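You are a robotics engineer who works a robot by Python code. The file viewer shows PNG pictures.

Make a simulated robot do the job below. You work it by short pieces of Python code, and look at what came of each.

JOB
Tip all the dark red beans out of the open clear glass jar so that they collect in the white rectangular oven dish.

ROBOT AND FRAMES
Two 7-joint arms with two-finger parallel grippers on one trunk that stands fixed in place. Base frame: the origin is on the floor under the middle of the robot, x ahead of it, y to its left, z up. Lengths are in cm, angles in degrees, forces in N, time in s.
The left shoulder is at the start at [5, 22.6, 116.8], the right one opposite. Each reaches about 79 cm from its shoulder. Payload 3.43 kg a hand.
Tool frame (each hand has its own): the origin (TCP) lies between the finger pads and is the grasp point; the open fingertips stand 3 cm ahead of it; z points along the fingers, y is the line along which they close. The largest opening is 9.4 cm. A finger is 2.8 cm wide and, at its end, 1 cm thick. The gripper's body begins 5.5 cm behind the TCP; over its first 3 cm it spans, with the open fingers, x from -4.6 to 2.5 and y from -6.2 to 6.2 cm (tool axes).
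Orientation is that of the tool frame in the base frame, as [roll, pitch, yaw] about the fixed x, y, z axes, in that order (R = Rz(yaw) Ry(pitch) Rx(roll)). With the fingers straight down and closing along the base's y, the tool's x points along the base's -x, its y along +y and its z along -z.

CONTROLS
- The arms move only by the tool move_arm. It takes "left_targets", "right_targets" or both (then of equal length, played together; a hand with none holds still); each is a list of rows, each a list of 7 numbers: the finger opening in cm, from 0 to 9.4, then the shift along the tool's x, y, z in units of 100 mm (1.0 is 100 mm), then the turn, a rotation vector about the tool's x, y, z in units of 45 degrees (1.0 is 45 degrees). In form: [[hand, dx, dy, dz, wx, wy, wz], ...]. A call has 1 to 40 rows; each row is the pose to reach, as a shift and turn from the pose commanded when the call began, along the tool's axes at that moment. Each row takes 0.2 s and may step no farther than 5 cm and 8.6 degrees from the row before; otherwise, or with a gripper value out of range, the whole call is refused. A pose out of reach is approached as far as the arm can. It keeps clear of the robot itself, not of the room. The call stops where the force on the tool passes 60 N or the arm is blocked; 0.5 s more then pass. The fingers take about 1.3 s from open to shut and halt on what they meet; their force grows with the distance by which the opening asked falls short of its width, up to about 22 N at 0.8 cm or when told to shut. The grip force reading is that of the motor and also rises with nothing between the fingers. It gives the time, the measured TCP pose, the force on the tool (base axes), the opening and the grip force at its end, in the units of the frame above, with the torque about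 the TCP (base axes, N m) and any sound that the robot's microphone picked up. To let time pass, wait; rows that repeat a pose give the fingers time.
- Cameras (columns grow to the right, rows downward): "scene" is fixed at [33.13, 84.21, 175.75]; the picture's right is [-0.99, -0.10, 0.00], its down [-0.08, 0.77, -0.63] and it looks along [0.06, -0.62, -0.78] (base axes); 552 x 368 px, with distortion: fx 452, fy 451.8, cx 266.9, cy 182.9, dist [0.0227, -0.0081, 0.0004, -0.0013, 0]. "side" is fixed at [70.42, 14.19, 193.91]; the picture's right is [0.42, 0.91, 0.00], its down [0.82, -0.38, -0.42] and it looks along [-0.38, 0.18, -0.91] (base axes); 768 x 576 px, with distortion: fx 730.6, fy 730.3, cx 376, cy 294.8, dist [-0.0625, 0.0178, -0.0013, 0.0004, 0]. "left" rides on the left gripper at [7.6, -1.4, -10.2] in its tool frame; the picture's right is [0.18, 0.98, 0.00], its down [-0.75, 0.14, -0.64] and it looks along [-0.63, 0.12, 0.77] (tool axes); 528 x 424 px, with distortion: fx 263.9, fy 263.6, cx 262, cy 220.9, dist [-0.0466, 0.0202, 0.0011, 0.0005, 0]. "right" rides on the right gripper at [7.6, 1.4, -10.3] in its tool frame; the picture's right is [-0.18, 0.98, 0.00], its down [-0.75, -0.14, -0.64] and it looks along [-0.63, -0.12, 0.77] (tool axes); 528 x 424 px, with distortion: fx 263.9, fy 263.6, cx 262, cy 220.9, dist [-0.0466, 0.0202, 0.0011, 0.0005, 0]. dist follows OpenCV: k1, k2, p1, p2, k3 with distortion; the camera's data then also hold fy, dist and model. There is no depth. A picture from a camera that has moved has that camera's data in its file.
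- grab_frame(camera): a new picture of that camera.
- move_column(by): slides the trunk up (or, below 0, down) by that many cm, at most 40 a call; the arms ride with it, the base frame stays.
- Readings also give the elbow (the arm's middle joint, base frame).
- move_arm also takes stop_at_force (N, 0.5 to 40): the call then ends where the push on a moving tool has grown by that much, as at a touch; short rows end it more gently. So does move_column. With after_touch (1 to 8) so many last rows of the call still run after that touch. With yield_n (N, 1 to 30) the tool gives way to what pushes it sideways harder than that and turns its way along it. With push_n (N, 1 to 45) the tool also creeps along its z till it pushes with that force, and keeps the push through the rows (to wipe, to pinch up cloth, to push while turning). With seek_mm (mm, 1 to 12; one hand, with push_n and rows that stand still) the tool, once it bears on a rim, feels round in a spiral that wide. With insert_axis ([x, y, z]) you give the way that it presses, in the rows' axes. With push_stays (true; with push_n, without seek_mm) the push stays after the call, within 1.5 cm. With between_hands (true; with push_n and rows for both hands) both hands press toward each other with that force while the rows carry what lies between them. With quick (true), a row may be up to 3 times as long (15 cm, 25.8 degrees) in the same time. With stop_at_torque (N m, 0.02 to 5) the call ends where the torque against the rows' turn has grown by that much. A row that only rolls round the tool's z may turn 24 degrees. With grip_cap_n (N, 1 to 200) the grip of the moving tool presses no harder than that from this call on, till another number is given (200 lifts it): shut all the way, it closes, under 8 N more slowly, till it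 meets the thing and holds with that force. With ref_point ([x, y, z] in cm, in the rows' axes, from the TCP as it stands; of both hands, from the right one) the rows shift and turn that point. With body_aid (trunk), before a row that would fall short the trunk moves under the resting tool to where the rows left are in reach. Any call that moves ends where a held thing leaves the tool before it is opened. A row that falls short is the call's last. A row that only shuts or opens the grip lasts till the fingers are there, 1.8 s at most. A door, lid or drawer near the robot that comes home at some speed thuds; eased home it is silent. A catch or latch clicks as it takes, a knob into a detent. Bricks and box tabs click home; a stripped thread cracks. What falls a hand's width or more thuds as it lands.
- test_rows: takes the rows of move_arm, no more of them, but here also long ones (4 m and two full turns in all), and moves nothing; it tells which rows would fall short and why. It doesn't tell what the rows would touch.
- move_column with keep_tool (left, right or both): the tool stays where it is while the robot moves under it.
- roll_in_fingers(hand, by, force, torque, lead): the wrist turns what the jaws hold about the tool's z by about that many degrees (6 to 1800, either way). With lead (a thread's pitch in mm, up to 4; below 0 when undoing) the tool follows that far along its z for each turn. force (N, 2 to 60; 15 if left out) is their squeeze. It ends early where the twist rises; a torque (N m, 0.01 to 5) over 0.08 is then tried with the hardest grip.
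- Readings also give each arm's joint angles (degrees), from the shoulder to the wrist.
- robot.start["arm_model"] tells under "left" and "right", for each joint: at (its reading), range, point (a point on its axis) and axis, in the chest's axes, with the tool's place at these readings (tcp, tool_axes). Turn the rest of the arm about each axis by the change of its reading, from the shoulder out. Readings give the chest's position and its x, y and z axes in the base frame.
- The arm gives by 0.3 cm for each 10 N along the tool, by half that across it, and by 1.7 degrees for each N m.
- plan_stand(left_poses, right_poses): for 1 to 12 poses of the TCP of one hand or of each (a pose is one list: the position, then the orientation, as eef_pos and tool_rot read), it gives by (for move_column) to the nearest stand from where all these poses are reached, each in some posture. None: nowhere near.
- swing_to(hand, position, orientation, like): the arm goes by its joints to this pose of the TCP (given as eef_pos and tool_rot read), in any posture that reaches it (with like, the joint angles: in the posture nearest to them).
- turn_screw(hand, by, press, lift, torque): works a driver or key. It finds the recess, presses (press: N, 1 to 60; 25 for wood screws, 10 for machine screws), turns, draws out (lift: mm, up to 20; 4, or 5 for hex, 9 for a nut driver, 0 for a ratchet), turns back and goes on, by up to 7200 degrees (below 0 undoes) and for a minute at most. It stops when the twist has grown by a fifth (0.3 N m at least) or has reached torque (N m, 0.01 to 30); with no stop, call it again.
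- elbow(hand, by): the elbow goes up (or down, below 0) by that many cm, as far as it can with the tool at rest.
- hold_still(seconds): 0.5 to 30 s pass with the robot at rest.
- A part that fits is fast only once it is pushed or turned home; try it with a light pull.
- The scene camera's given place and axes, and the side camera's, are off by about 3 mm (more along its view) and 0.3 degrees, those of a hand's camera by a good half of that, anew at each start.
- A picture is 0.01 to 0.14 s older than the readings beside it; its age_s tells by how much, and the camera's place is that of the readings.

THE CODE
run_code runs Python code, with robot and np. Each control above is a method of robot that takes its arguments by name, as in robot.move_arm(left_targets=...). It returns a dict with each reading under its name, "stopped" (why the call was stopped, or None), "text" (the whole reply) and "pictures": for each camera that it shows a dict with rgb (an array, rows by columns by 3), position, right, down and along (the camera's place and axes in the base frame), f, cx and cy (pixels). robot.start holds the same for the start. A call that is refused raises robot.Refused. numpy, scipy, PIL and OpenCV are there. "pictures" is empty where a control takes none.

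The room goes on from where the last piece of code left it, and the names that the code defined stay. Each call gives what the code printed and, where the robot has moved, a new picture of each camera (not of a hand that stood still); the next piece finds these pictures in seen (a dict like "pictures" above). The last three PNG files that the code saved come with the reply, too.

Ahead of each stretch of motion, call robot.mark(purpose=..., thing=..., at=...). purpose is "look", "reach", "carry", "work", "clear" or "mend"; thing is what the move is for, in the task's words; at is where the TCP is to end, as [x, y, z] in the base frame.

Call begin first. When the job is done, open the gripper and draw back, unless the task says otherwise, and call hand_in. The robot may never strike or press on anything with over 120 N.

Request:
begin()

```text
The code runs in /workdir/runs/start0.
t: 0.0
left_eef_pos: [32.84, 47.65, 129.88]
left_tool_rot: [-179.9, -0.1, 180.0]
left_force: [-0.3, -0.1, 0.4]
left_moment: [-0.03, 0.01, 0.01]
left_gripper_width: 9.39
left_grip_force: 0.0
left_joint angles: [126.2, -5.2, 71.9, 77.0, 56.1, 115.2, 94.4]
left_elbow: [29.42, 21.49, 135.41]
right_eef_pos: [28.33, 0.1, 128.09]
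right_tool_rot: [-179.9, 0.1, 179.8]
right_force: [0.0, 0.2, -0.2]
right_moment: [0.01, -0.01, 0.0]
right_gripper_width: 9.4
right_grip_force: 0.1
right_joint angles: [121.8, 9.8, -64.8, 91.8, -53.9, 115.2, -82.3]
right_elbow: [30.52, -25.71, 133.45]
trunk travel left (down, up): [-19.6, 7.1]
chest position: [0.09, 0.04, 116.82]
chest axes: [[1.0, -0.0002, 0.0], [0.0002, 1.0, 0.0], [0.0, 0.0, 1.0]]
at 0 s; pictures: scene, right, left, side
```

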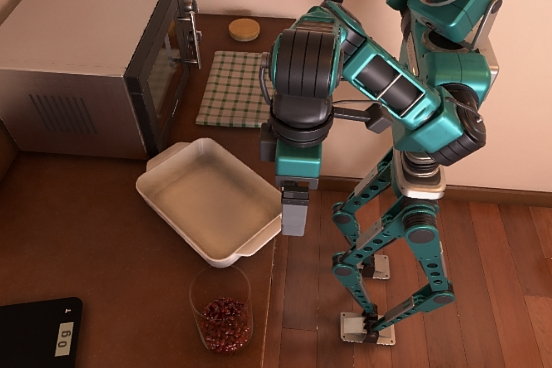

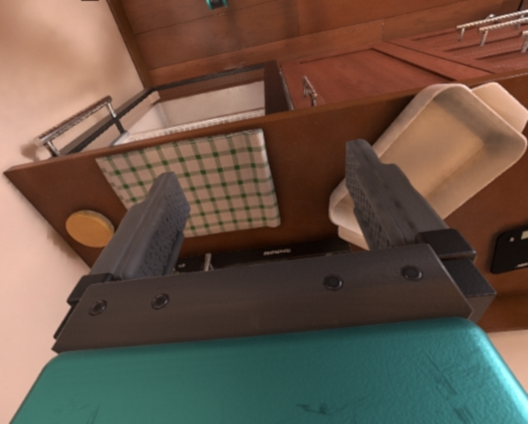

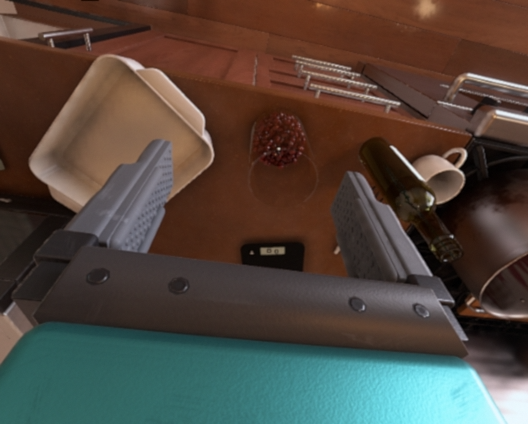

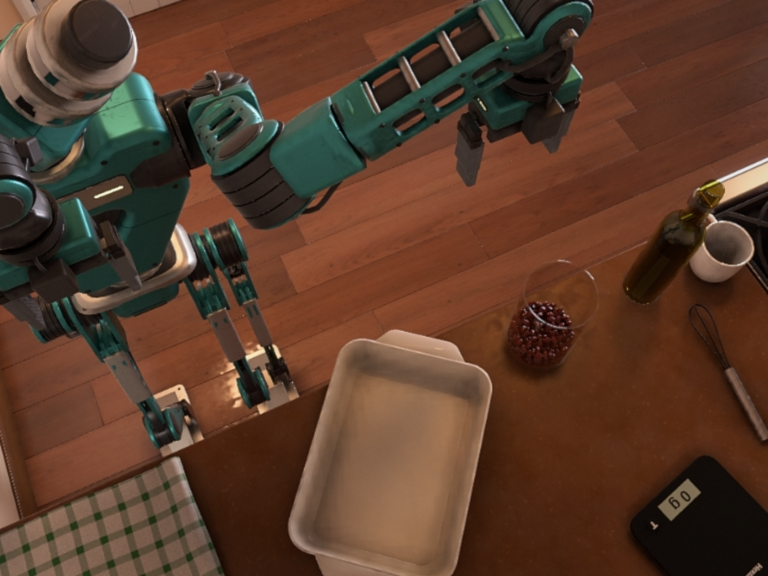

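```python
from PIL import Image
import cv2
S=robot.start
print(S.keys())
P=S['pictures']
for k,v in P.items():
    print(k,{a:b for a,b in v.items() if a!='rgb'})
print(S['arm_model'])
def crop(pic,box,sc,name):
    im=Image.fromarray(pic['rgb']).crop(box); im=im.resize((im.width*sc,im.height*sc),Image.BICUBIC); im.save(name)
crop(P['side'],(480,240,630,390),6,'a.png')
crop(P['scene'],(170,248,290,368),7,'b.png')
crop(P['left'],(220,90,340,220),7,'c.png')
```

```text
dict_keys(['stopped', 'text', 't', 'left_eef_pos', 'left_tool_rot', 'left_force', 'left_moment', 'left_gripper_width', 'left_grip_force', 'left_joint angles', 'left_elbow', 'right_eef_pos', 'right_tool_rot', 'right_force', 'right_moment', 'right_gripper_width', 'right_grip_force', 'right_joint angles', 'right_elbow', 'trunk travel left (down, up)', 'chest position', 'chest axes', 'pictures', 'arm_model'])
scene {'position': array([ 33.13,  84.21, 175.75]), 'right': array([-0.9948, -0.1014,  0.    ]), 'down': array([-0.0789,  0.774 , -0.6283]), 'along': array([ 0.0637, -0.625 , -0.778 ]), 'f': 452.0, 'cx': 266.9, 'cy': 182.9, 'fy': 451.8, 'dist': array([ 0.0227, -0.0081,  0.0004, -0.0013,  0.    ]), 'model': 'radial', 'age_s': 0.046}
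right {'position': array([ 20.83,   1.61, 138.12]), 'right': array([ 0.1854,  0.9826, -0.0015]), 'down': array([ 0.7549, -0.1414,  0.6405]), 'along': array([ 0.6292, -0.1199, -0.768 ]), 'f': 263.9, 'cx': 262.0, 'cy': 220.9, 'fy': 263.6, 'dist': array([-0.0466,  0.0202,  0.0011,  0.0005,  0.    ]), 'model': 'radial', 'age_s': 0.022}
left {'position': array([ 25.16,  46.31, 139.95]), 'right': array([-1.837e-01,  9.830e-01, -5.000e-04]), 'down': array([0.7518, 0.1409, 0.6442]), 'along': array([ 0.6333,  0.118 , -0.7648]), 'f': 263.9, 'cx': 262.0, 'cy': 220.9, 'fy': 263.6, 'dist': array([-0.0466,  0.0202,  0.0011,  0.0005,  0.    ]), 'model': 'radial', 'age_s': 0.03}
side {'position': array([ 70.42,  14.19, 193.91]), 'right': array([0.4241, 0.9056, 0.    ]), 'down': array([ 0.8207, -0.3843, -0.4228]), 'along': array([-0.3829,  0.1793, -0.9062]), 'f': 730.6, 'cx': 376.0, 'cy': 294.8, 'fy': 730.3, 'dist': array([-0.0625,  0.0178, -0.0013,  0.0004,  0.    ]), 'model': 'radial', 'age_s': 0.073}
{'left': {'at': [126.19, -5.19, 71.91, 77.01, 56.1, 115.16, 94.42], 'range': [[-66.0, 170.0], [-23.0, 147.0], [-147.0, 147.0], [2.0, 144.0], [-164.0, 164.0], [-115.0, 115.0], [-172.0, 172.0]], 'point': [[5.0, 16.12, 0.0], [5.0, 22.56, 0.0], [12.33, 21.74, 5.36], [29.19, 21.71, 18.47], [31.46, 29.59, 23.48], [32.85, 47.63, 32.0], [32.86, 47.63, 26.5]], 'axis': [[0.0, -1.0, 0.0], [-0.5905, 0.0, 0.8071], [-0.8037, 0.0904, -0.5881], [-0.584, -0.3092, 0.7506], [-0.0696, -0.9021, -0.4258], [-0.997, 0.0773, -0.0007], [-0.0008, -0.0006, 1.0]], 'slides': [False, False, False, False, False, False, False], 'tcp': [32.87, 47.64, 13.0], 'tool_axes': [[-1.0, 0.0003, -0.0008], [0.0003, 1.0, 0.0006], [0.0008, 0.0006, -1.0]]}, 'right': {'at': [121.84, 9.77, -64.81, 91.81, -53.87, 115.16, -82.3], 'range':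 [[-66.0, 170.0], [-23.0, 147.0], [-147.0, 147.0], [2.0, 144.0], [-164.0, 164.0], [-115.0, 115.0], [-172.0, 172.0]], 'point': [[5.0, -16.12, 0.0], [5.0, -22.56, 0.0], [12.63, -24.11, 4.74], [30.25, -25.93, 16.68], [30.78, -17.78, 21.75], [28.37, 0.15, 30.27], [28.37, 0.15, 24.77]], 'axis': [[0.0, -1.0, 0.0], [0.5275, 0.0, -0.8496], [0.8372, -0.1697, 0.5198], [-0.5387, -0.4194, 0.7307], [-0.1205, 0.8967, 0.4259], [-0.9911, -0.1331, -0.0001], [0.0, 0.0008, -1.0]], 'slides': [False, False, False, False, False, False, False], 'tcp': [28.37, 0.16, 11.27], 'tool_axes': [[-1.0, 0.0008, 0.0], [0.0008, 1.0, 0.0008], [0.0, 0.0008, -1.0]]}}
at 0 s; pictures: a.png, b.png, c.png
```

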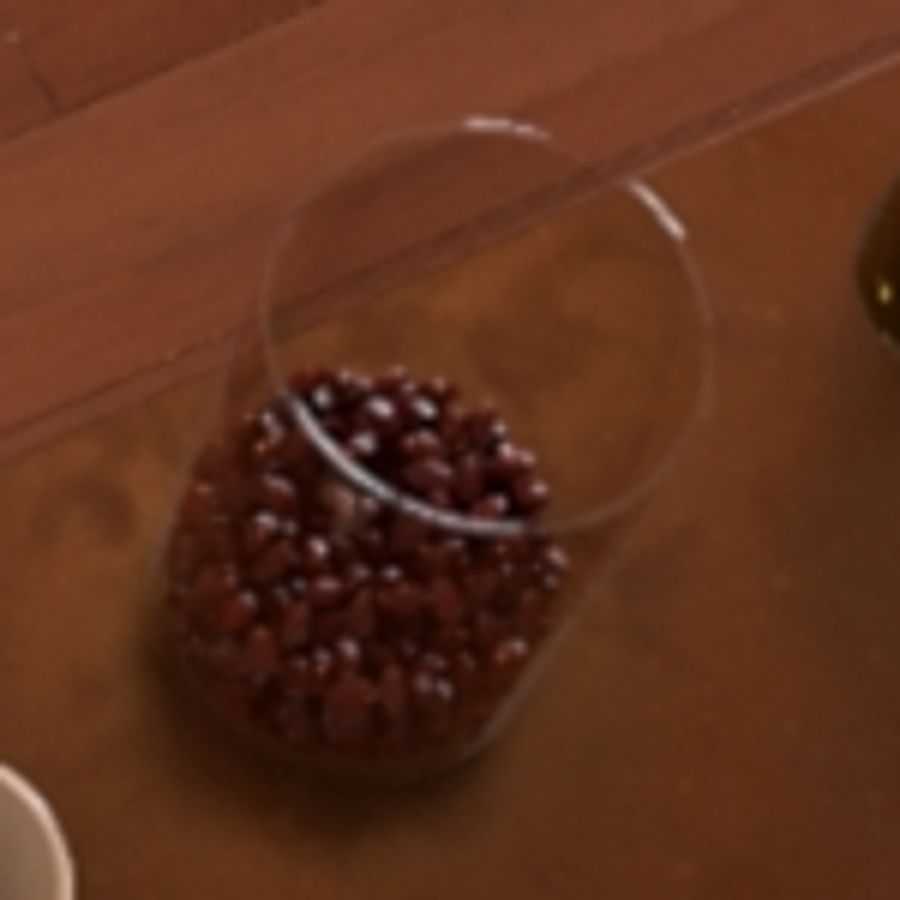

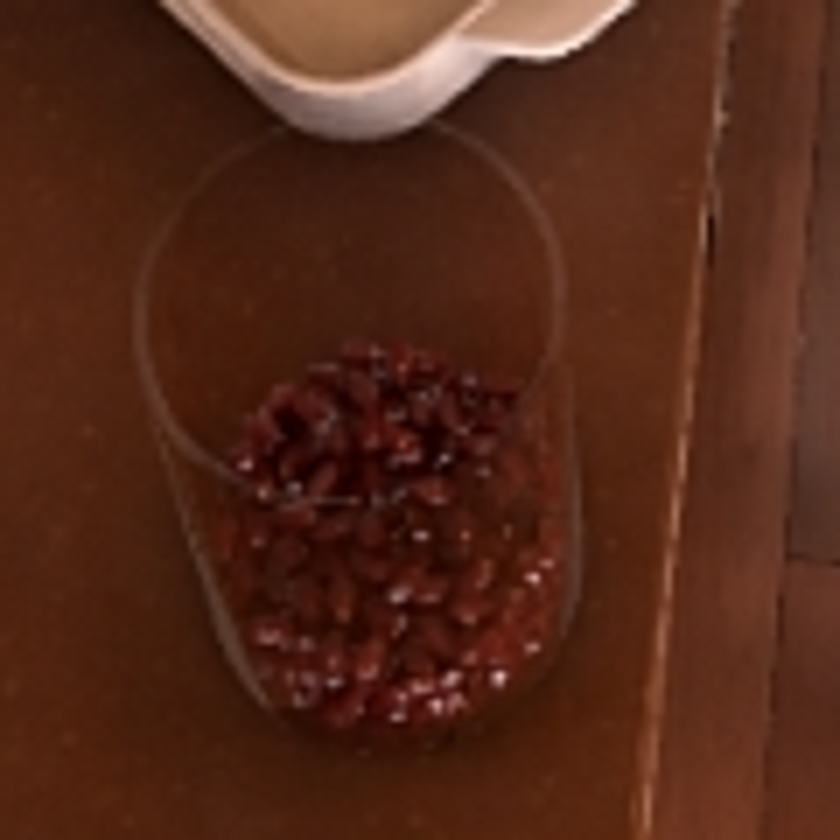

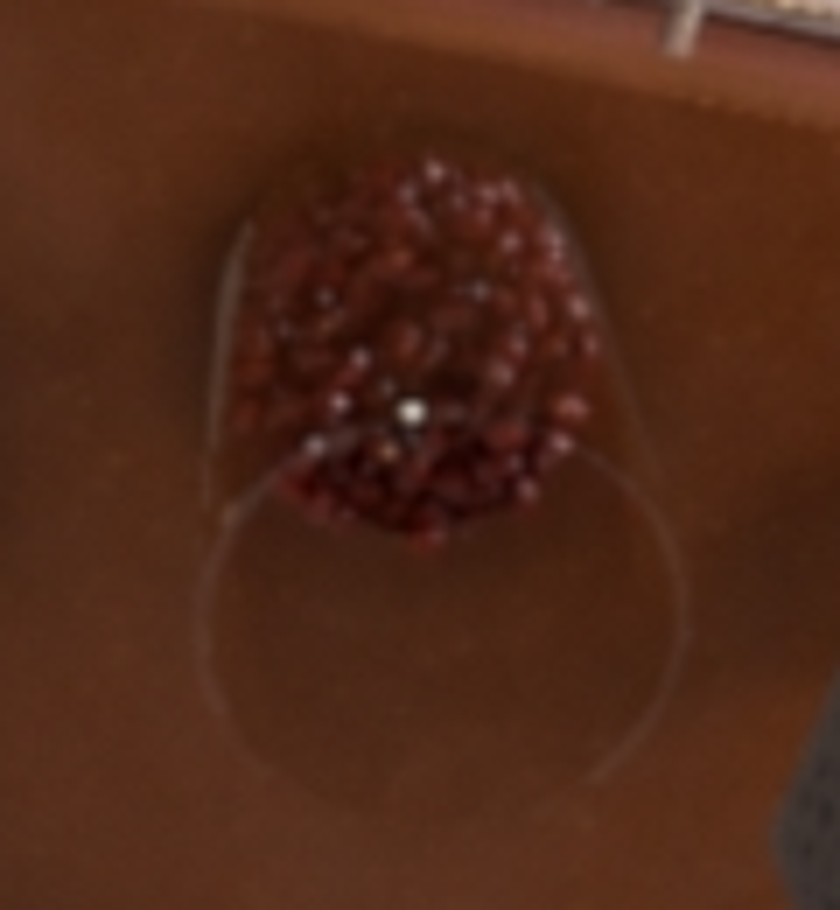

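```python
from scipy.optimize import least_squares
from scipy.spatial.transform import Rotation as Rot, Slerp
def K(c): return np.array([[c['f'],0,c['cx']],[0,c['fy'],c['cy']],[0,0,1.]])
def ray(c,uv):
    n=cv2.undistortPoints(np.array([[uv]],float),K(c),np.array(c['dist']))[0,0]
    d=n[0]*c['right']+n[1]*c['down']+c['along']; return d/np.linalg.norm(d)
def proj(c,X):
    X=np.atleast_2d(np.array(X,float))-c['position']
    Y=np.c_[X@c['right'],X@c['down'],X@c['along']]
    return cv2.projectPoints(Y,np.zeros(3),np.zeros(3),K(c),np.array(c['dist']))[0][:,0]
def onz(c,uv,z):
    d=ray(c,uv); return c['position']+d*(z-c['position'][2])/d[2]
def tri(obs):
    A=np.zeros((3,3));b=np.zeros(3)
    for c,uv in obs:
        d=ray(c,uv);M=np.eye(3)-np.outer(d,d);A+=M;b+=M@c['position']
    X=np.linalg.solve(A,b)
    return X,[np.round(proj(c,X)[0]-uv,1) for c,uv in obs]
def un(pts,o,sc): return [((x+.5)/sc-.5+o[0],(y+.5)/sc-.5+o[1]) for x,y in pts]
rim={'side':un([(490,122),(545,133),(635,185),(682,235),(710,340),(695,430),(640,497),(570,525),(500,528),(420,512),(350,470),(297,405),(265,310),(290,215),(380,142)],(480,240),6),
'scene':un([(140,310),(160,235),(220,165),(450,125),(520,180),(562,280),(545,370),(340,502),(240,482),(170,420)],(170,248),7),
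'left':un([(203,620),(225,520),(315,445),(590,452),(660,520),(686,620),(660,715),(595,782),(235,735)],(220,90),7)}
def res(p):
    r=[]
    for k,pts in rim.items():
        for uv in pts:
            X=onz(P[k],uv,p[2]); r.append(np.hypot(X[0]-p[0],X[1]-p[1])-p[3])
    return r
f=least_squares(res,[45,45,105,4]); print(f.x,np.round(f.fun,2))
for k in rim:
  for z in (f.x[2]-1,f.x[2],f.x[2]+1):
    X=np.array([onz(P[k],uv,z) for uv in rim[k]])
    g=least_squares(lambda p:np.hypot(X[:,0]-p[0],X[:,1]-p[1])-p[2],[45,45,4]);print(k,z,g.x)
crop(P['side'],(270,316,520,576),4,'a.png')
crop(P['scene'],(120,120,300,280),6,'b.png')
crop(P['left'],(10,40,230,230),5,'c.png')
```

```text
[ 44.02038984  52.89232541 108.10723984   4.88499422] [ 0.01  0.08  0.16  0.27  0.17  0.27  0.31  0.18  0.03 -0.03 -0.15 -0.29
 -0.26 -0.27 -0.23 -0.13 -0.07 -0.07  0.18  0.08  0.06 -0.03 -0.18 -0.16
 -0.17  0.05  0.39  0.33  0.09  0.01 -0.12 -0.15 -0.25 -0.11]
side 107.10723984419894 [43.90045434 53.57713022  4.94142104]
side 108.10723984419894 [44.20596935 53.12337587  4.88449404]
side 109.10723984419894 [44.51148435 52.66962152  4.82756704]
scene 107.10723984419894 [44.11036638 52.29440379  4.91564842]
scene 108.10723984419894 [43.95040245 52.7593559   4.84403637]
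scene 109.10723984419894 [43.7904385  53.22430801  4.77242433]
left 107.10723984419894 [44.35482585 52.92640188  5.02797385]
left 108.10723984419894 [43.77037964 52.72494495  4.87488154]
left 109.10723984419894 [43.18593348 52.523488    4.72178924]
at 0 s; pictures: a.png, b.png, c.png
```

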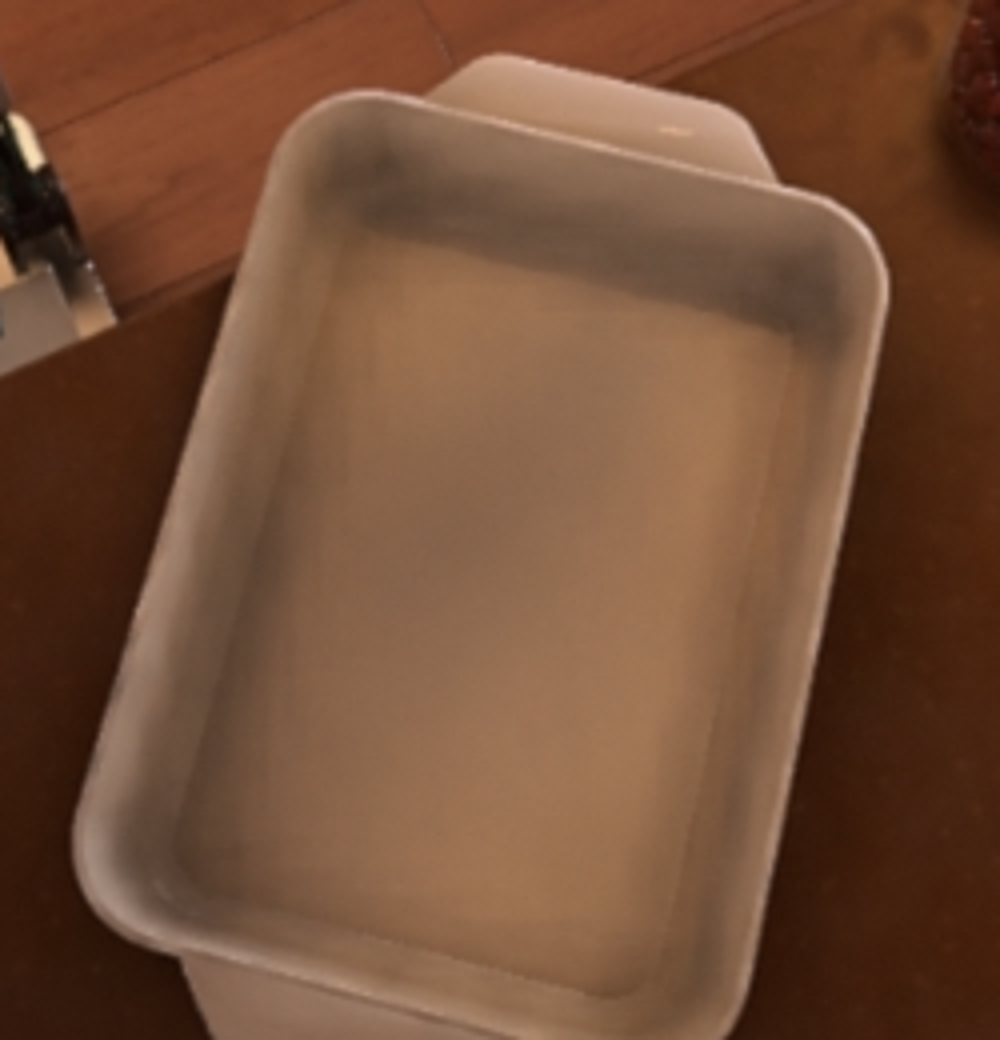

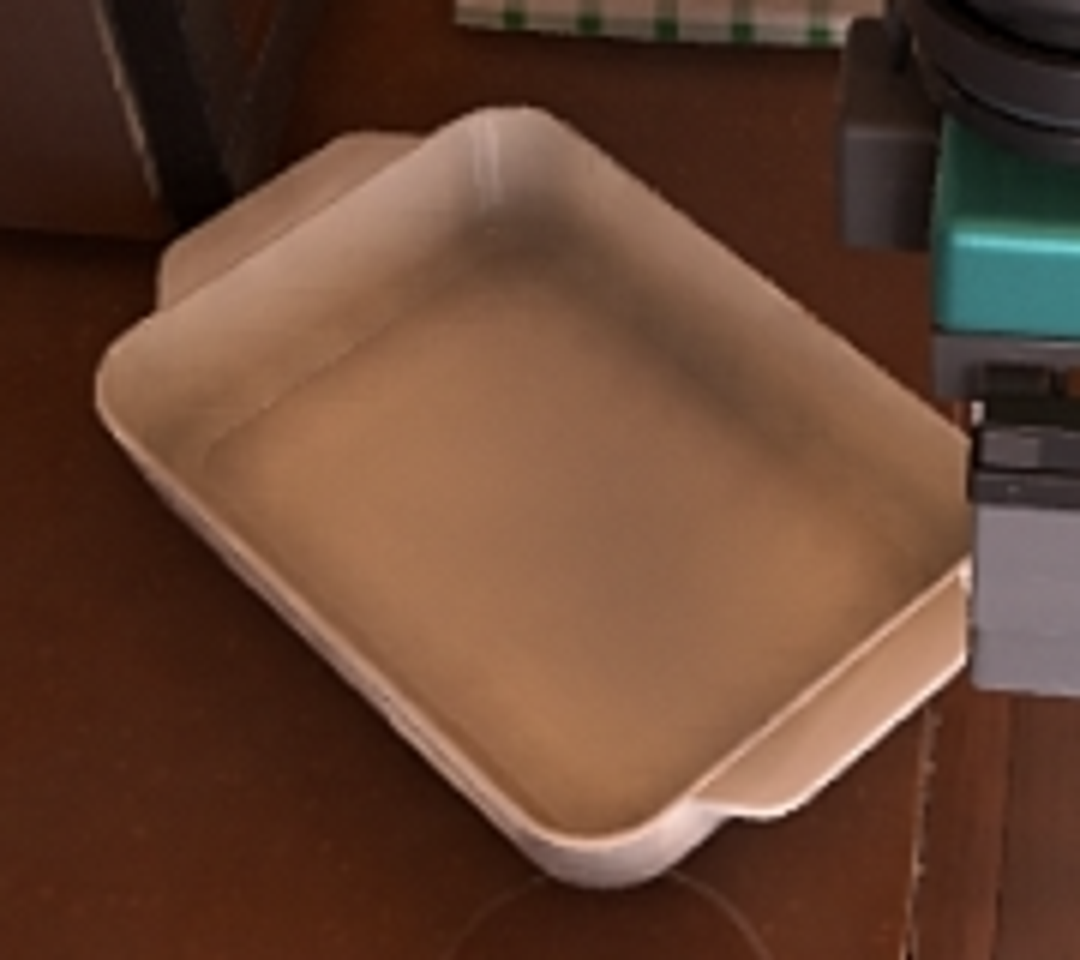

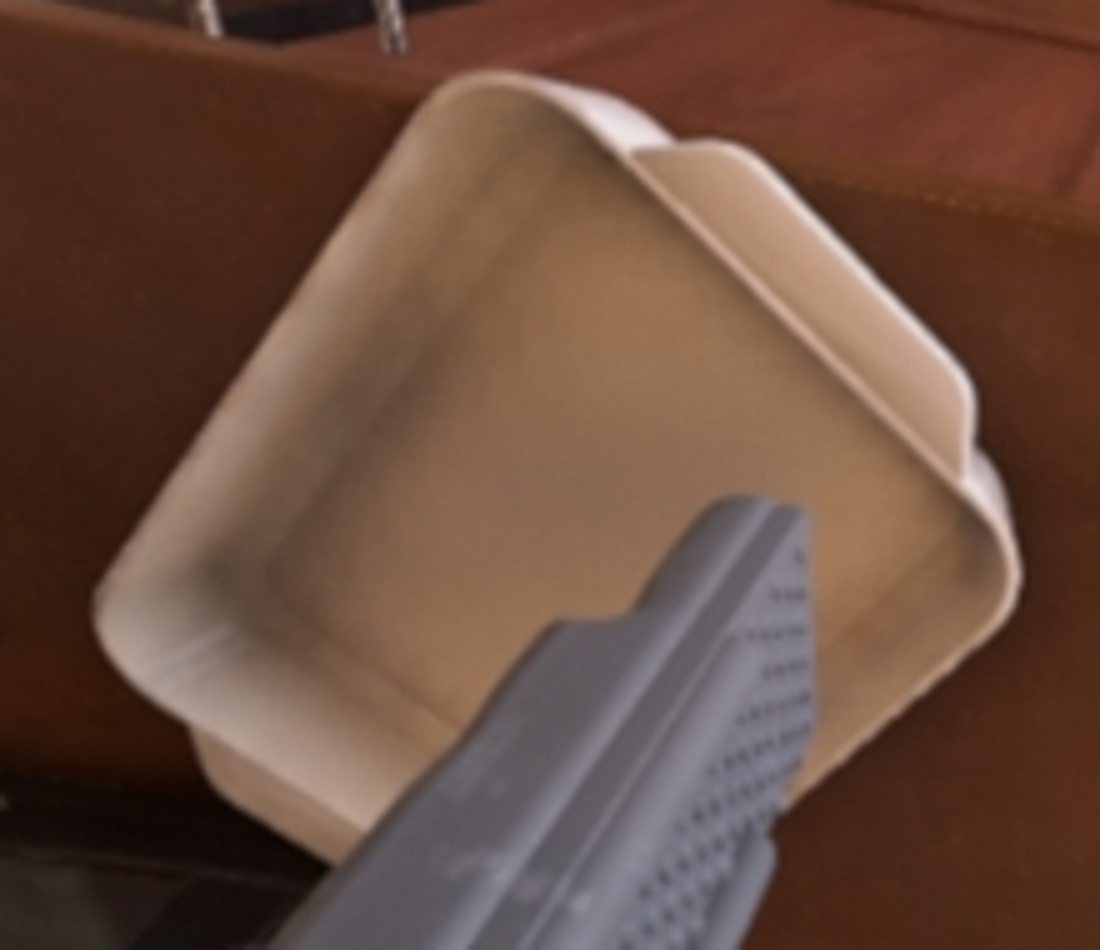

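```python
sd=lambda p:un([p],(270,316),4)[0]
sc=lambda p:un([p],(120,120),6)[0]
lf=lambda p:un([p],(10,40),5)[0]
print('handle root A',tri([(P['side'],sd((781,186))),(P['scene'],sc((697,800))),(P['left'],lf((962,482)))]))
print('handle root B',tri([(P['side'],sd((425,99))),(P['left'],lf((632,152)))]))
print('handle root C',tri([(P['side'],sd((180,953))),(P['scene'],sc((425,140))),(P['left'],lf((187,724)))]))
print('handle tip A',tri([(P['side'],sd((732,106))),(P['scene'],sc((785,815))),(P['left'],lf((972,385)))]))
# counter edge
for z in (88,90,92,94):
    print(z,[np.round(onz(P['side'],u,z),1) for u in [(230,428),(600,262)]],[np.round(onz(P['scene'],u,z),1) for u in [(274,248),(262,367)]])
def enh(pic,box,sc,name,lo=None,hi=None):
    im=Image.fromarray(pic['rgb']).crop(box); im=im.resize((im.width*sc,im.height*sc),Image.BICUBIC)
    a=np.array(im).astype(float)
    l=np.percentile(a,1,axis=(0,1));h=np.percentile(a,97,axis=(0,1))
    a=np.clip((a-l)/(h-l),0,1)*255
    Image.fromarray(a.astype(np.uint8)).save(name)
def avg(cam,n=6):
    fr=[robot.grab_frame(camera=cam) for _ in range(n)]
    pics=[f['pictures'][cam] for f in fr]
    p=dict(pics[-1]); p['rgb']=np.mean([q['rgb'] for q in pics],0).round().astype(np.uint8); return p
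A={k:avg(k) for k in ('side','scene','left')}
enh(A['side'],(480,240,630,390),6,'a.png')
enh(A['scene'],(170,248,290,368),7,'b.png')
enh(A['left'],(220,90,340,220),7,'c.png')
```

```text
handle root A (array([44.05523405, 39.81831715, 97.54262772]), [array([-2.9, -1.2]), array([-1.1,  0.5]), array([1. , 0.8])])
handle root B (array([35.87857252, 30.0083789 , 97.45085129]), [array([-2.2, -0.7]), array([1.9, 1.9])])
handle root C (array([58.93311694, 10.8155812 , 97.5201306 ]), [array([-1.6, -0.2]), array([ 0.4, -0.5]), array([2. , 0.7])])
handle tip A (array([40.86166452, 39.87120945, 97.32771268]), [array([-1., -0.]), array([0.3, 0.2]), array([0.5, 0.9])])
88 [array([36.2,  6.3, 88. ]), array([35.9, 71. , 88. ])] [array([36.8, 32.2, 88. ]), array([36.7, 57.9, 88. ])]
90 [array([36.9,  6.5, 90. ]), array([36.6, 69.9, 90. ])] [array([36.8, 33.3, 90. ]), array([36.6, 58.5, 90. ])]
92 [array([37.5,  6.6, 92. ]), array([37.2, 68.8, 92. ])] [array([36.7, 34.5, 92. ]), array([36.6, 59.1, 92. ])]
94 [array([38.2,  6.8, 94. ]), array([37.9, 67.8, 94. ])] [array([36.6, 35.7, 94. ]), array([36.5, 59.7, 94. ])]
at 0 s; pictures: a.png, b.png, c.png
```

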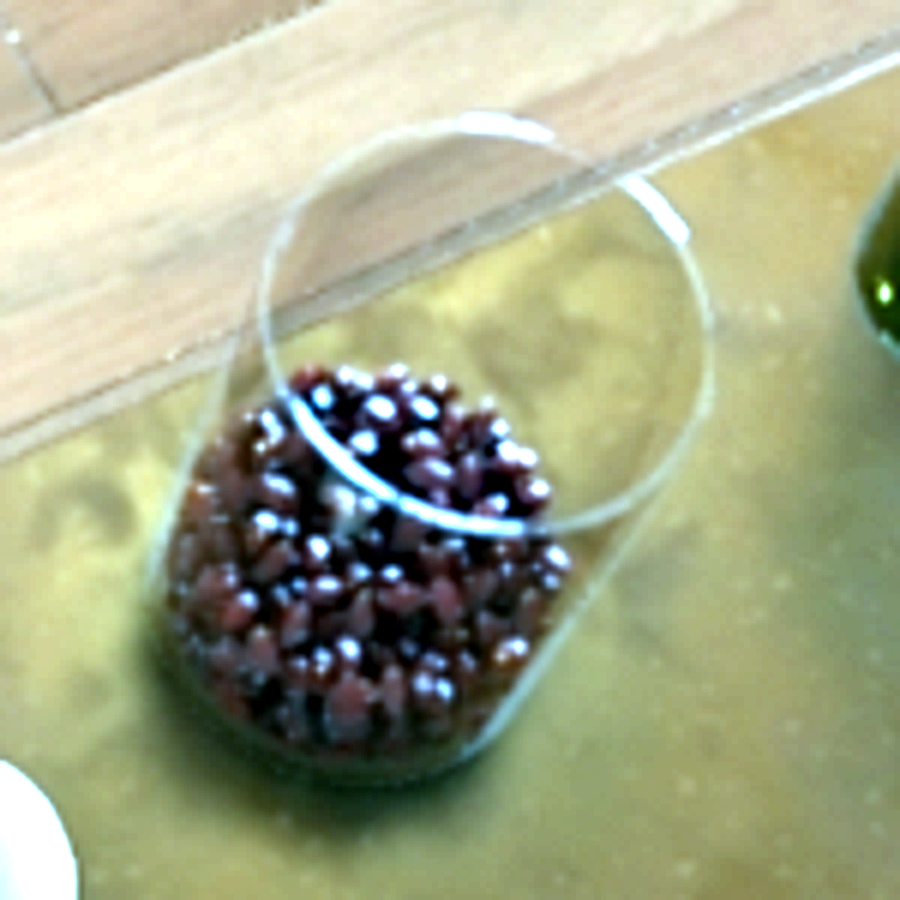

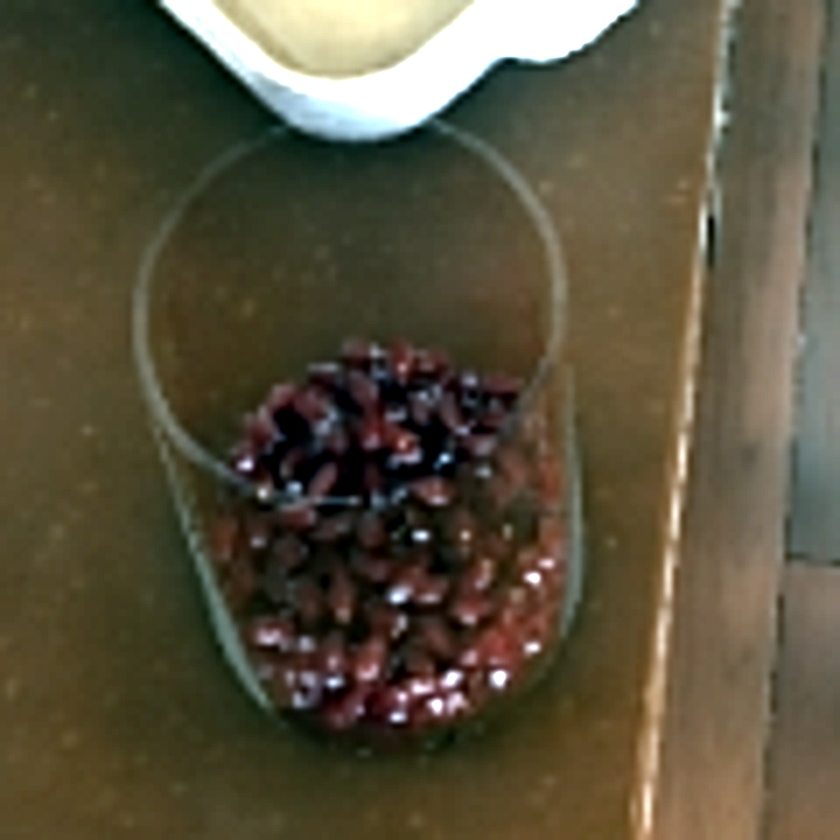

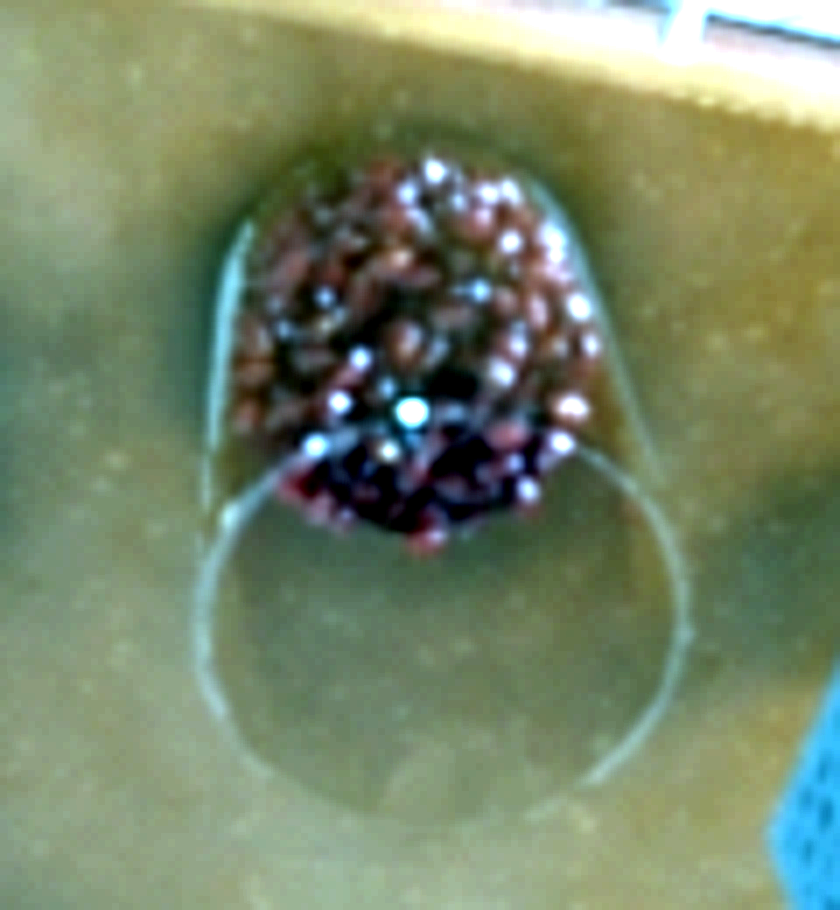

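```python
from PIL import ImageDraw
def overlay(name,pic,box,sc,curves):
    im=Image.open(name); d=ImageDraw.Draw(im)
    for X,col in curves:
        for u in proj(pic,X):
            x=(u[0]-box[0]+.5)*sc-.5;y=(u[1]-box[1]+.5)*sc-.5
            d.ellipse([x-1.5,y-1.5,x+1.5,y+1.5],fill=col)
    im.save(name)
th=np.linspace(0,2*np.pi,60)
def circ(x,y,z,r): return np.c_[x+r*np.cos(th),y+r*np.sin(th),np.full(len(th),z)]
cen={'side':(44.2,53.12),'scene':(43.95,52.76),'left':(43.77,52.72)}
for k,box,s,n in [('side',(480,240,630,390),6,'a.png'),('scene',(170,248,290,368),7,'b.png'),('left',(220,90,340,220),7,'c.png')]:
    enh(A[k],box,s,n)
    overlay(n,A[k],box,s,[(circ(*cen[k],108.1,5.0),'red'),(circ(*cen[k],99,5.0),'blue'),(circ(*cen[k],91,5.0),'magenta')])
# counter z from features
print('scale corner',tri([(P['side'],(705,456)),(P['left'],(303,243))]))
print('scale T',tri([(P['side'],(654,525)),(P['scene'],(68,311)),(P['left'],(251.5,252))]))
print('scale disp',tri([(P['side'],(679,499)),(P['scene'],(64,339)),(P['left'],(272.5,250.5))]))
print('bottle top',tri([(P['side'],(711,192)),(P['left'],(451,252))]))
print('bottle base',onz(P['side'],(643,284),91),onz(P['left'],(376,156),91))
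print('mug',tri([(P['side'],(728,243)),(P['left'],(444,187))]))
```

```text
scale corner (array([69.91834866, 65.40491498, 92.40562716]), [array([-1.2,  0.5]), array([0.6, 0.4])])
scale T (array([74.40677299, 52.98392891, 93.48482769]), [array([-3.1, -0.5]), array([-1.5,  0.1]), array([0.9, 0.2])])
scale disp (array([73.09498165, 58.14701548, 93.30028633]), [array([-2.4, -0.2]), array([-1. ,  0.2]), array([0.7, 0.3])])
bottle top (array([ 43.41940674,  72.59284433, 118.59162442]), [array([ 0.6, -0.7]), array([-1. , -0.3])])
bottle base [43.11394987 73.476588   91.        ] [44.50869184 73.38750426 91.        ]
mug (array([44.90218577, 84.79664262, 98.57092443]), [array([-0.2,  0.2]), array([0.2, 0.1])])
at 0 s; pictures: a.png, b.png, c.png
```

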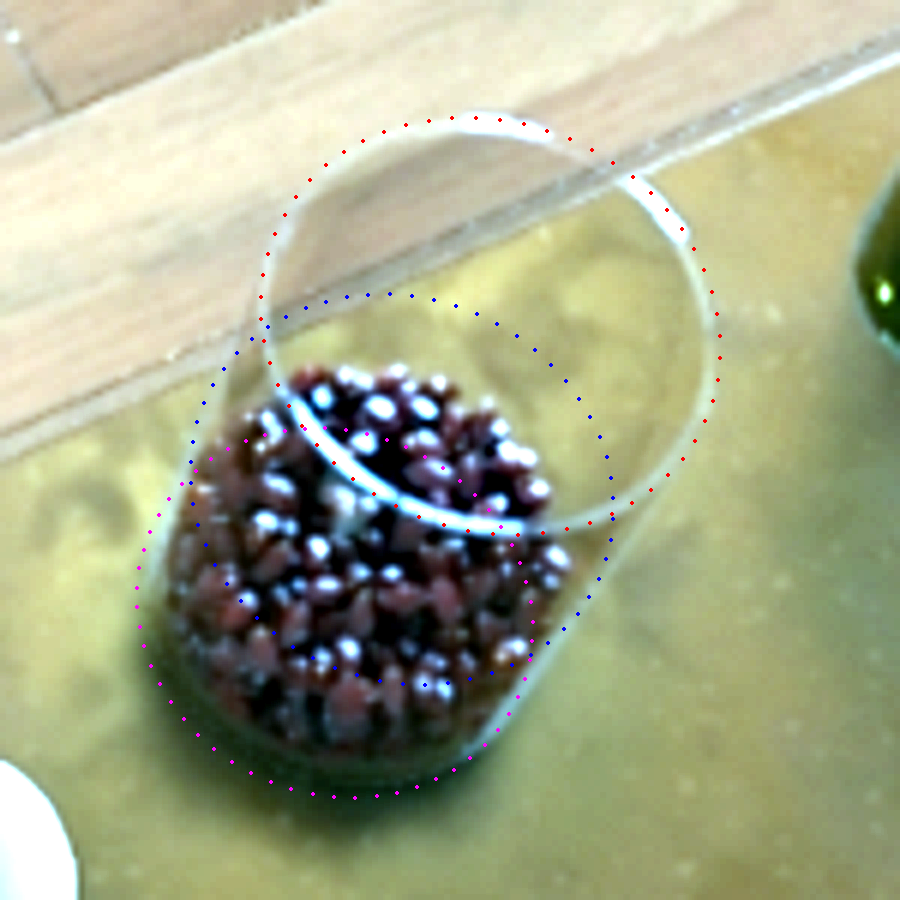

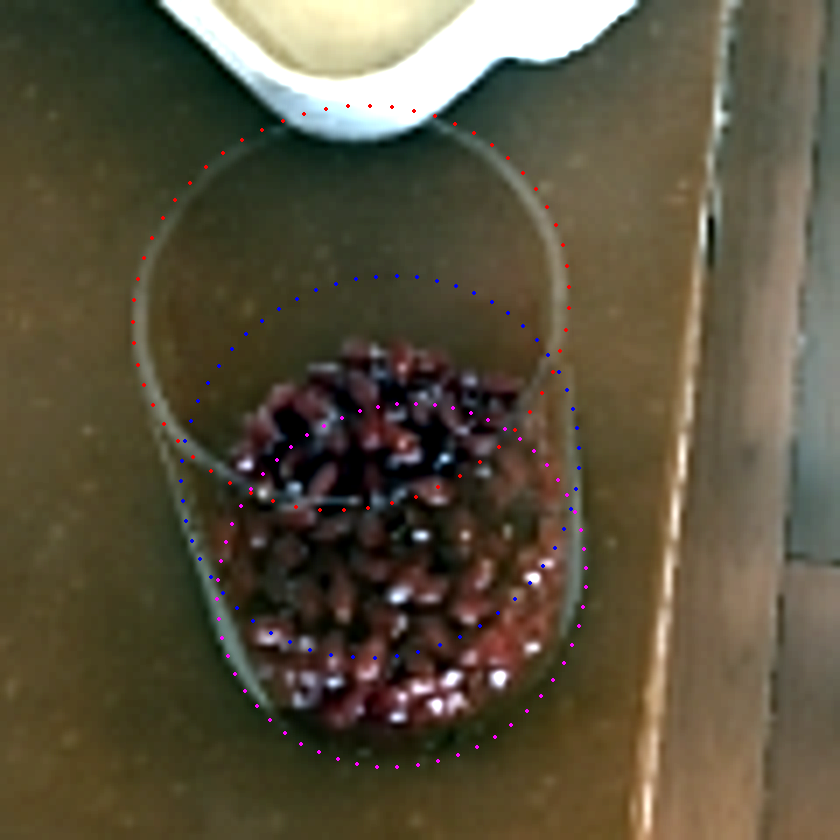

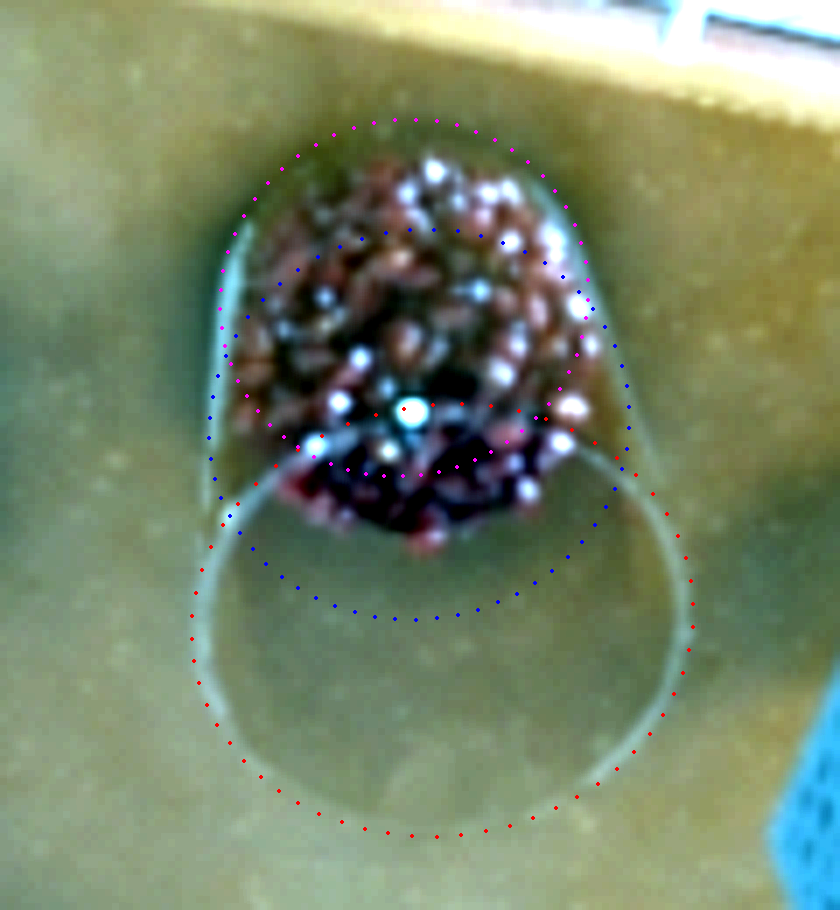

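```python
crop(A['scene'],(0,0,340,250),3,'a.png')
crop(A['side'],(420,0,620,200),5,'b.png')
crop(A['left'],(0,100,528,424),2,'c.png')
# dish rim
pts=[onz(P['side'],sd(p),97.5) for p in [(275,160),(170,530),(80,810),(200,955),(520,1035),(752,985),(820,640),(886,310),(780,186),(600,142),(425,99),(310,112),(865,222),(100,910)]]
pts2=[onz(P['scene'],sc(p),97.5) for p in [(545,118),(760,280),(960,432),(697,800),(960,568),(530,818),(300,605),(105,420),(160,315),(425,140)]]
u=np.array([.768,-.640]);v=np.array([.640,.768]);c=np.array([51.5,25.3])
for X in pts+pts2: print(np.round(X,1),np.round([(X[:2]-c)@u,(X[:2]-c)@v],1))
print('floor corner',tri([(P['side'],sd((650,985))),(P['scene'],sc((200,470)))]))
for uv in [(147,159),(20,152),(165,140)]: print(uv,onz(P['scene'],uv,91),onz(P['scene'],uv,92))
```

```text
[36.  24.5 97.5] [-11.4 -10.6]
[46.5 16.  97.5] [  2.1 -10.3]
[53.6  9.8 97.5] [ 11.6 -10.5]
[59.4 11.5 97.5] [14.8 -5.5]
[65.8 19.6 97.5] [14.6  4.8]
[67.5 26.8 97.5] [11.3 11.4]
[58.9 33.9 97.5] [ 0.2 11.3]
[49.9 41.3 97.5] [-11.4  11.2]
[44.4 40.1 97.5] [-14.9   6.8]
[40.2 35.1 97.5] [-15.    0.3]
[36.1 30.2 97.5] [-15.   -6.1]
[34.9 26.3 97.5] [-13.5  -9.9]
[46.8 42.1 97.5] [-14.4   9.9]
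[56.8  9.2 97.5] [14.3 -9. ]
[54.5  9.3 97.5] [ 12.5 -10.4]
[44.7 16.9 97.5] [  0.2 -10.7]
[36.5 23.5 97.5] [-10.4 -11. ]
[43.9 39.7 97.5] [-15.1   6.1]
[36.  29.5 97.5] [-14.6  -6.7]
[49.2 40.9 97.5] [-11.7  10.5]
[58.7 33.4 97.5] [ 0.3 10.8]
[67.7 26.1 97.5] [11.9 11. ]
[67.  21.  97.5] [14.7  6.6]
[59.  11.  97.5] [14.9 -6.2]
floor corner (array([65.78483968, 24.38684849, 92.36053797]), [array([-1.1, -0.8]), array([-0.7,  0.2])])
(147, 159) [70.80054904 11.4954787  91.        ] [70.35605879 12.35346715 92.        ]
(20, 152) [103.22052802  12.43567021  91.        ] [102.39350114  13.28256495  92.        ]
(165, 140) [67.92522942  4.51681164 91.        ] [67.51466625  5.45714425 92.        ]
at 0 s; pictures: a.png, b.png, c.png
```

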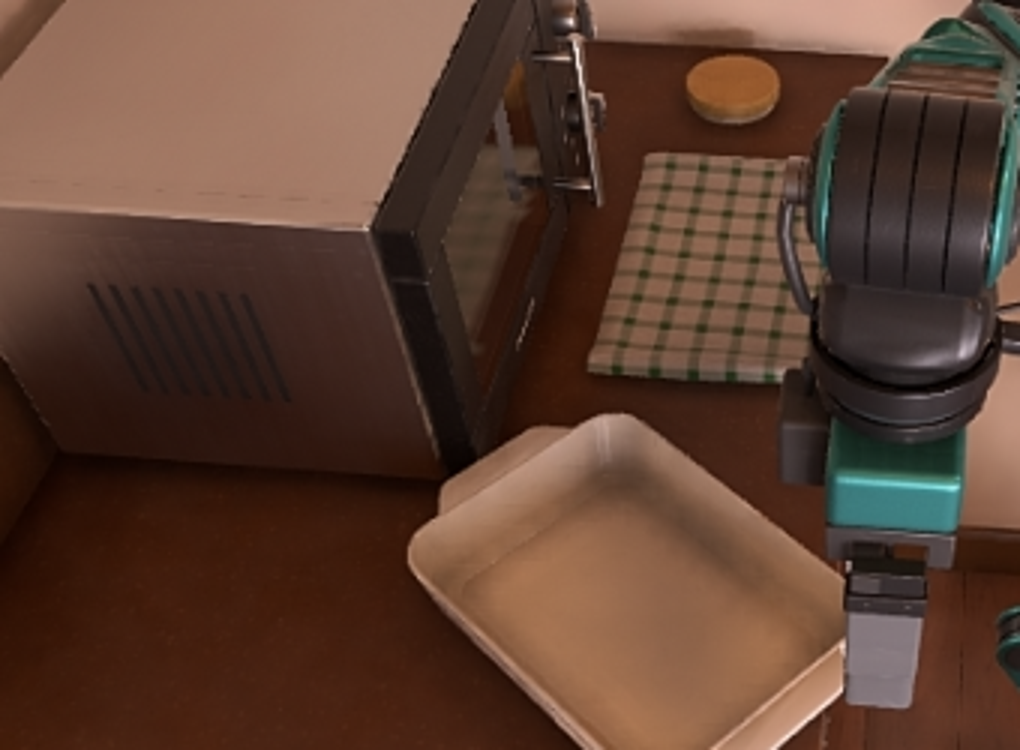

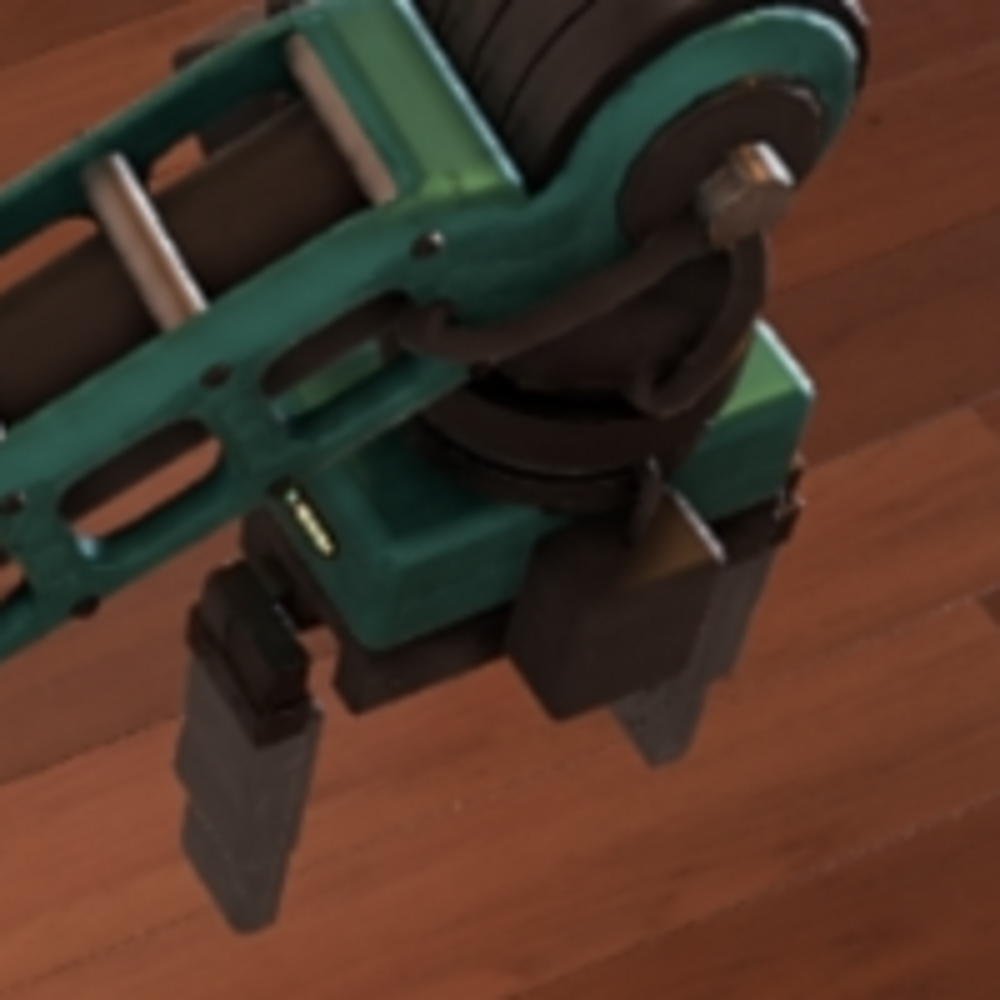

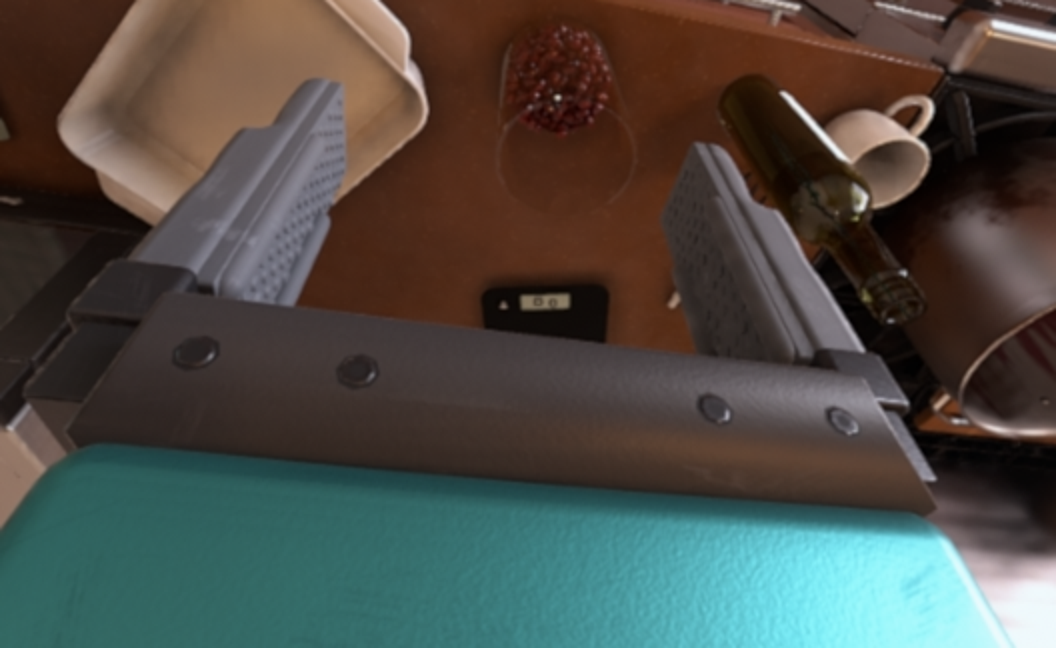

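```python
AM=S['arm_model']['left']; CH=np.array(S['chest position'])
def fk(q,ch=None):
    ch=CH if ch is None else ch
    R=np.eye(3);t=np.zeros(3);pts=[]
    for i in range(7):
        p=np.array(AM['point'][i]);a=np.array(AM['axis'][i]);a=a/np.linalg.norm(a)
        pts.append(R@p+t+ch)
        Ri=Rot.from_rotvec(a*np.radians(q[i]-AM['at'][i])).as_matrix()
        t=R@(p-Ri@p)+t;R=R@Ri
    return R@np.array(AM['tcp'])+t+ch,R@np.array(AM['tool_axes']).T,pts
def pose(r): return np.array(r['left_eef_pos'],float),Rot.from_euler('xyz',r['left_tool_rot'],degrees=True).as_matrix()
def mkrows(base,path):
    p0,R0=base
    return [[float(g)]+list(map(float,R0.T@(p-p0)/10))+list(map(float,Rot.from_matrix(R0.T@R).as_rotvec(degrees=True)/45)) for g,p,R in path]
Z=np.array([0,0,1.]);JC=np.array([44.0,52.9,108.1]);RJ=5.0;RM=4.87;DEP=3.2;HJ=16.8
def frame(phi,t,sg):
    d=np.array([np.cos(np.radians(phi)),np.sin(np.radians(phi)),0]);t=np.radians(t)
    a=np.cos(t)*Z+np.sin(t)*d;e=np.cos(t)*d-np.sin(t)*Z
    y=sg*e;z=-a
    return a,e,np.c_[np.cross(y,z),y,z]
def from_rim(c,phi,t,sg):
    a,e,R=frame(phi,t,sg); return np.array(c)-RM*e-DEP*a,R
def from_lip(l,phi,t,sg):
    a,e,R=frame(phi,t,sg); return np.array(l)-(RJ+RM)*e-DEP*a,R
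cmd=pose(S)
for sg in (1,-1):
  for phi in (150,170,190):
    path=[(4,*from_rim(JC+10*Z,phi,0,sg)),(4,*from_rim(JC,phi,0,sg)),(0,*from_rim(JC+9*Z,phi,0,sg))]
    for t,z in [(45,112),(70,106),(90,100),(100,99.5),(110,100.5),(120,103.5),(130,106.5),(140,110)]:
        path.append((0,*from_lip([54,25,z],phi,t,sg)))
    r=robot.test_rows(left_targets=mkrows(cmd,path)); print(sg,phi,r['text'])
print(r)
```

```text
1 150 left hand would fall short: row 1, 2, 3, 4, 5, 8, 9, 10, 11 (row 1: joint 7 at its end (1 is at the shoulder); short by 0.8 cm and 2.0 degrees; another posture of the arm reaches the last pose; with body_aid the robot looks for a place from which the rows are in reach)
1 170 left hand would fall short: row 1, 2, 3, 4, 5, 6, 7, 8, 9, 10, 11 (row 1: joint 6, 7 at its end (1 is at the shoulder); short by 5.0 cm and 18.0 degrees; another posture of the arm reaches the last pose; with body_aid the robot looks for a place from which the rows are in reach)
1 190 left hand would fall short: row 1, 2, 3, 4, 5, 6, 7, 8, 9, 10, 11 (row 1: joint 6, 7 at its end (1 is at the shoulder); short by 7.8 cm and 34.0 degrees; another posture of the arm reaches the last pose; with body_aid the robot looks for a place from which the rows are in reach)
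-1 150 left hand would fall short: row 8, 9, 10, 11 (row 8: joint 3, 5, 6 at its end (1 is at the shoulder); short by 0.4 cm and 1.0 degrees; another posture of the arm reaches the last pose; with body_aid the robot looks for a place from which the rows are in reach)
-1 170 left hand would fall short: row 5, 6, 7, 8, 9, 10, 11 (row 5: the arm would meet the robot's body; short by 2.4 cm and 18.0 degrees; another posture of the arm reaches the last pose; with body_aid the robot looks for a place from which the rows are in reach)
-1 190 left hand would fall short: row 5, 6, 7, 8, 9, 10, 11 (row 5: the arm would meet the robot's body; short by 2.9 cm and 20.0 degrees; another posture of the arm reaches the last pose; with body_aid the robot looks for a place from which the rows are in reach)
{'stopped': None, 'text': "left hand would fall short: row 5, 6, 7, 8, 9, 10, 11 (row 5: the arm would meet the robot's body; short by 2.9 cm and 20.0 degrees; another posture of the arm reaches the last pose; with body_aid the robot looks for a place from which the rows are in reach)", 'left hand would fall short': "row 5, 6, 7, 8, 9, 10, 11 (row 5: the arm would meet the robot's body; short by 2.9 cm and 20.0 degrees; another posture of the arm reaches the last pose; with body_aid the robot looks for a place from which the rows are in reach)", 'pictures': {}}
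at 0 s; pictures: scene, side
```

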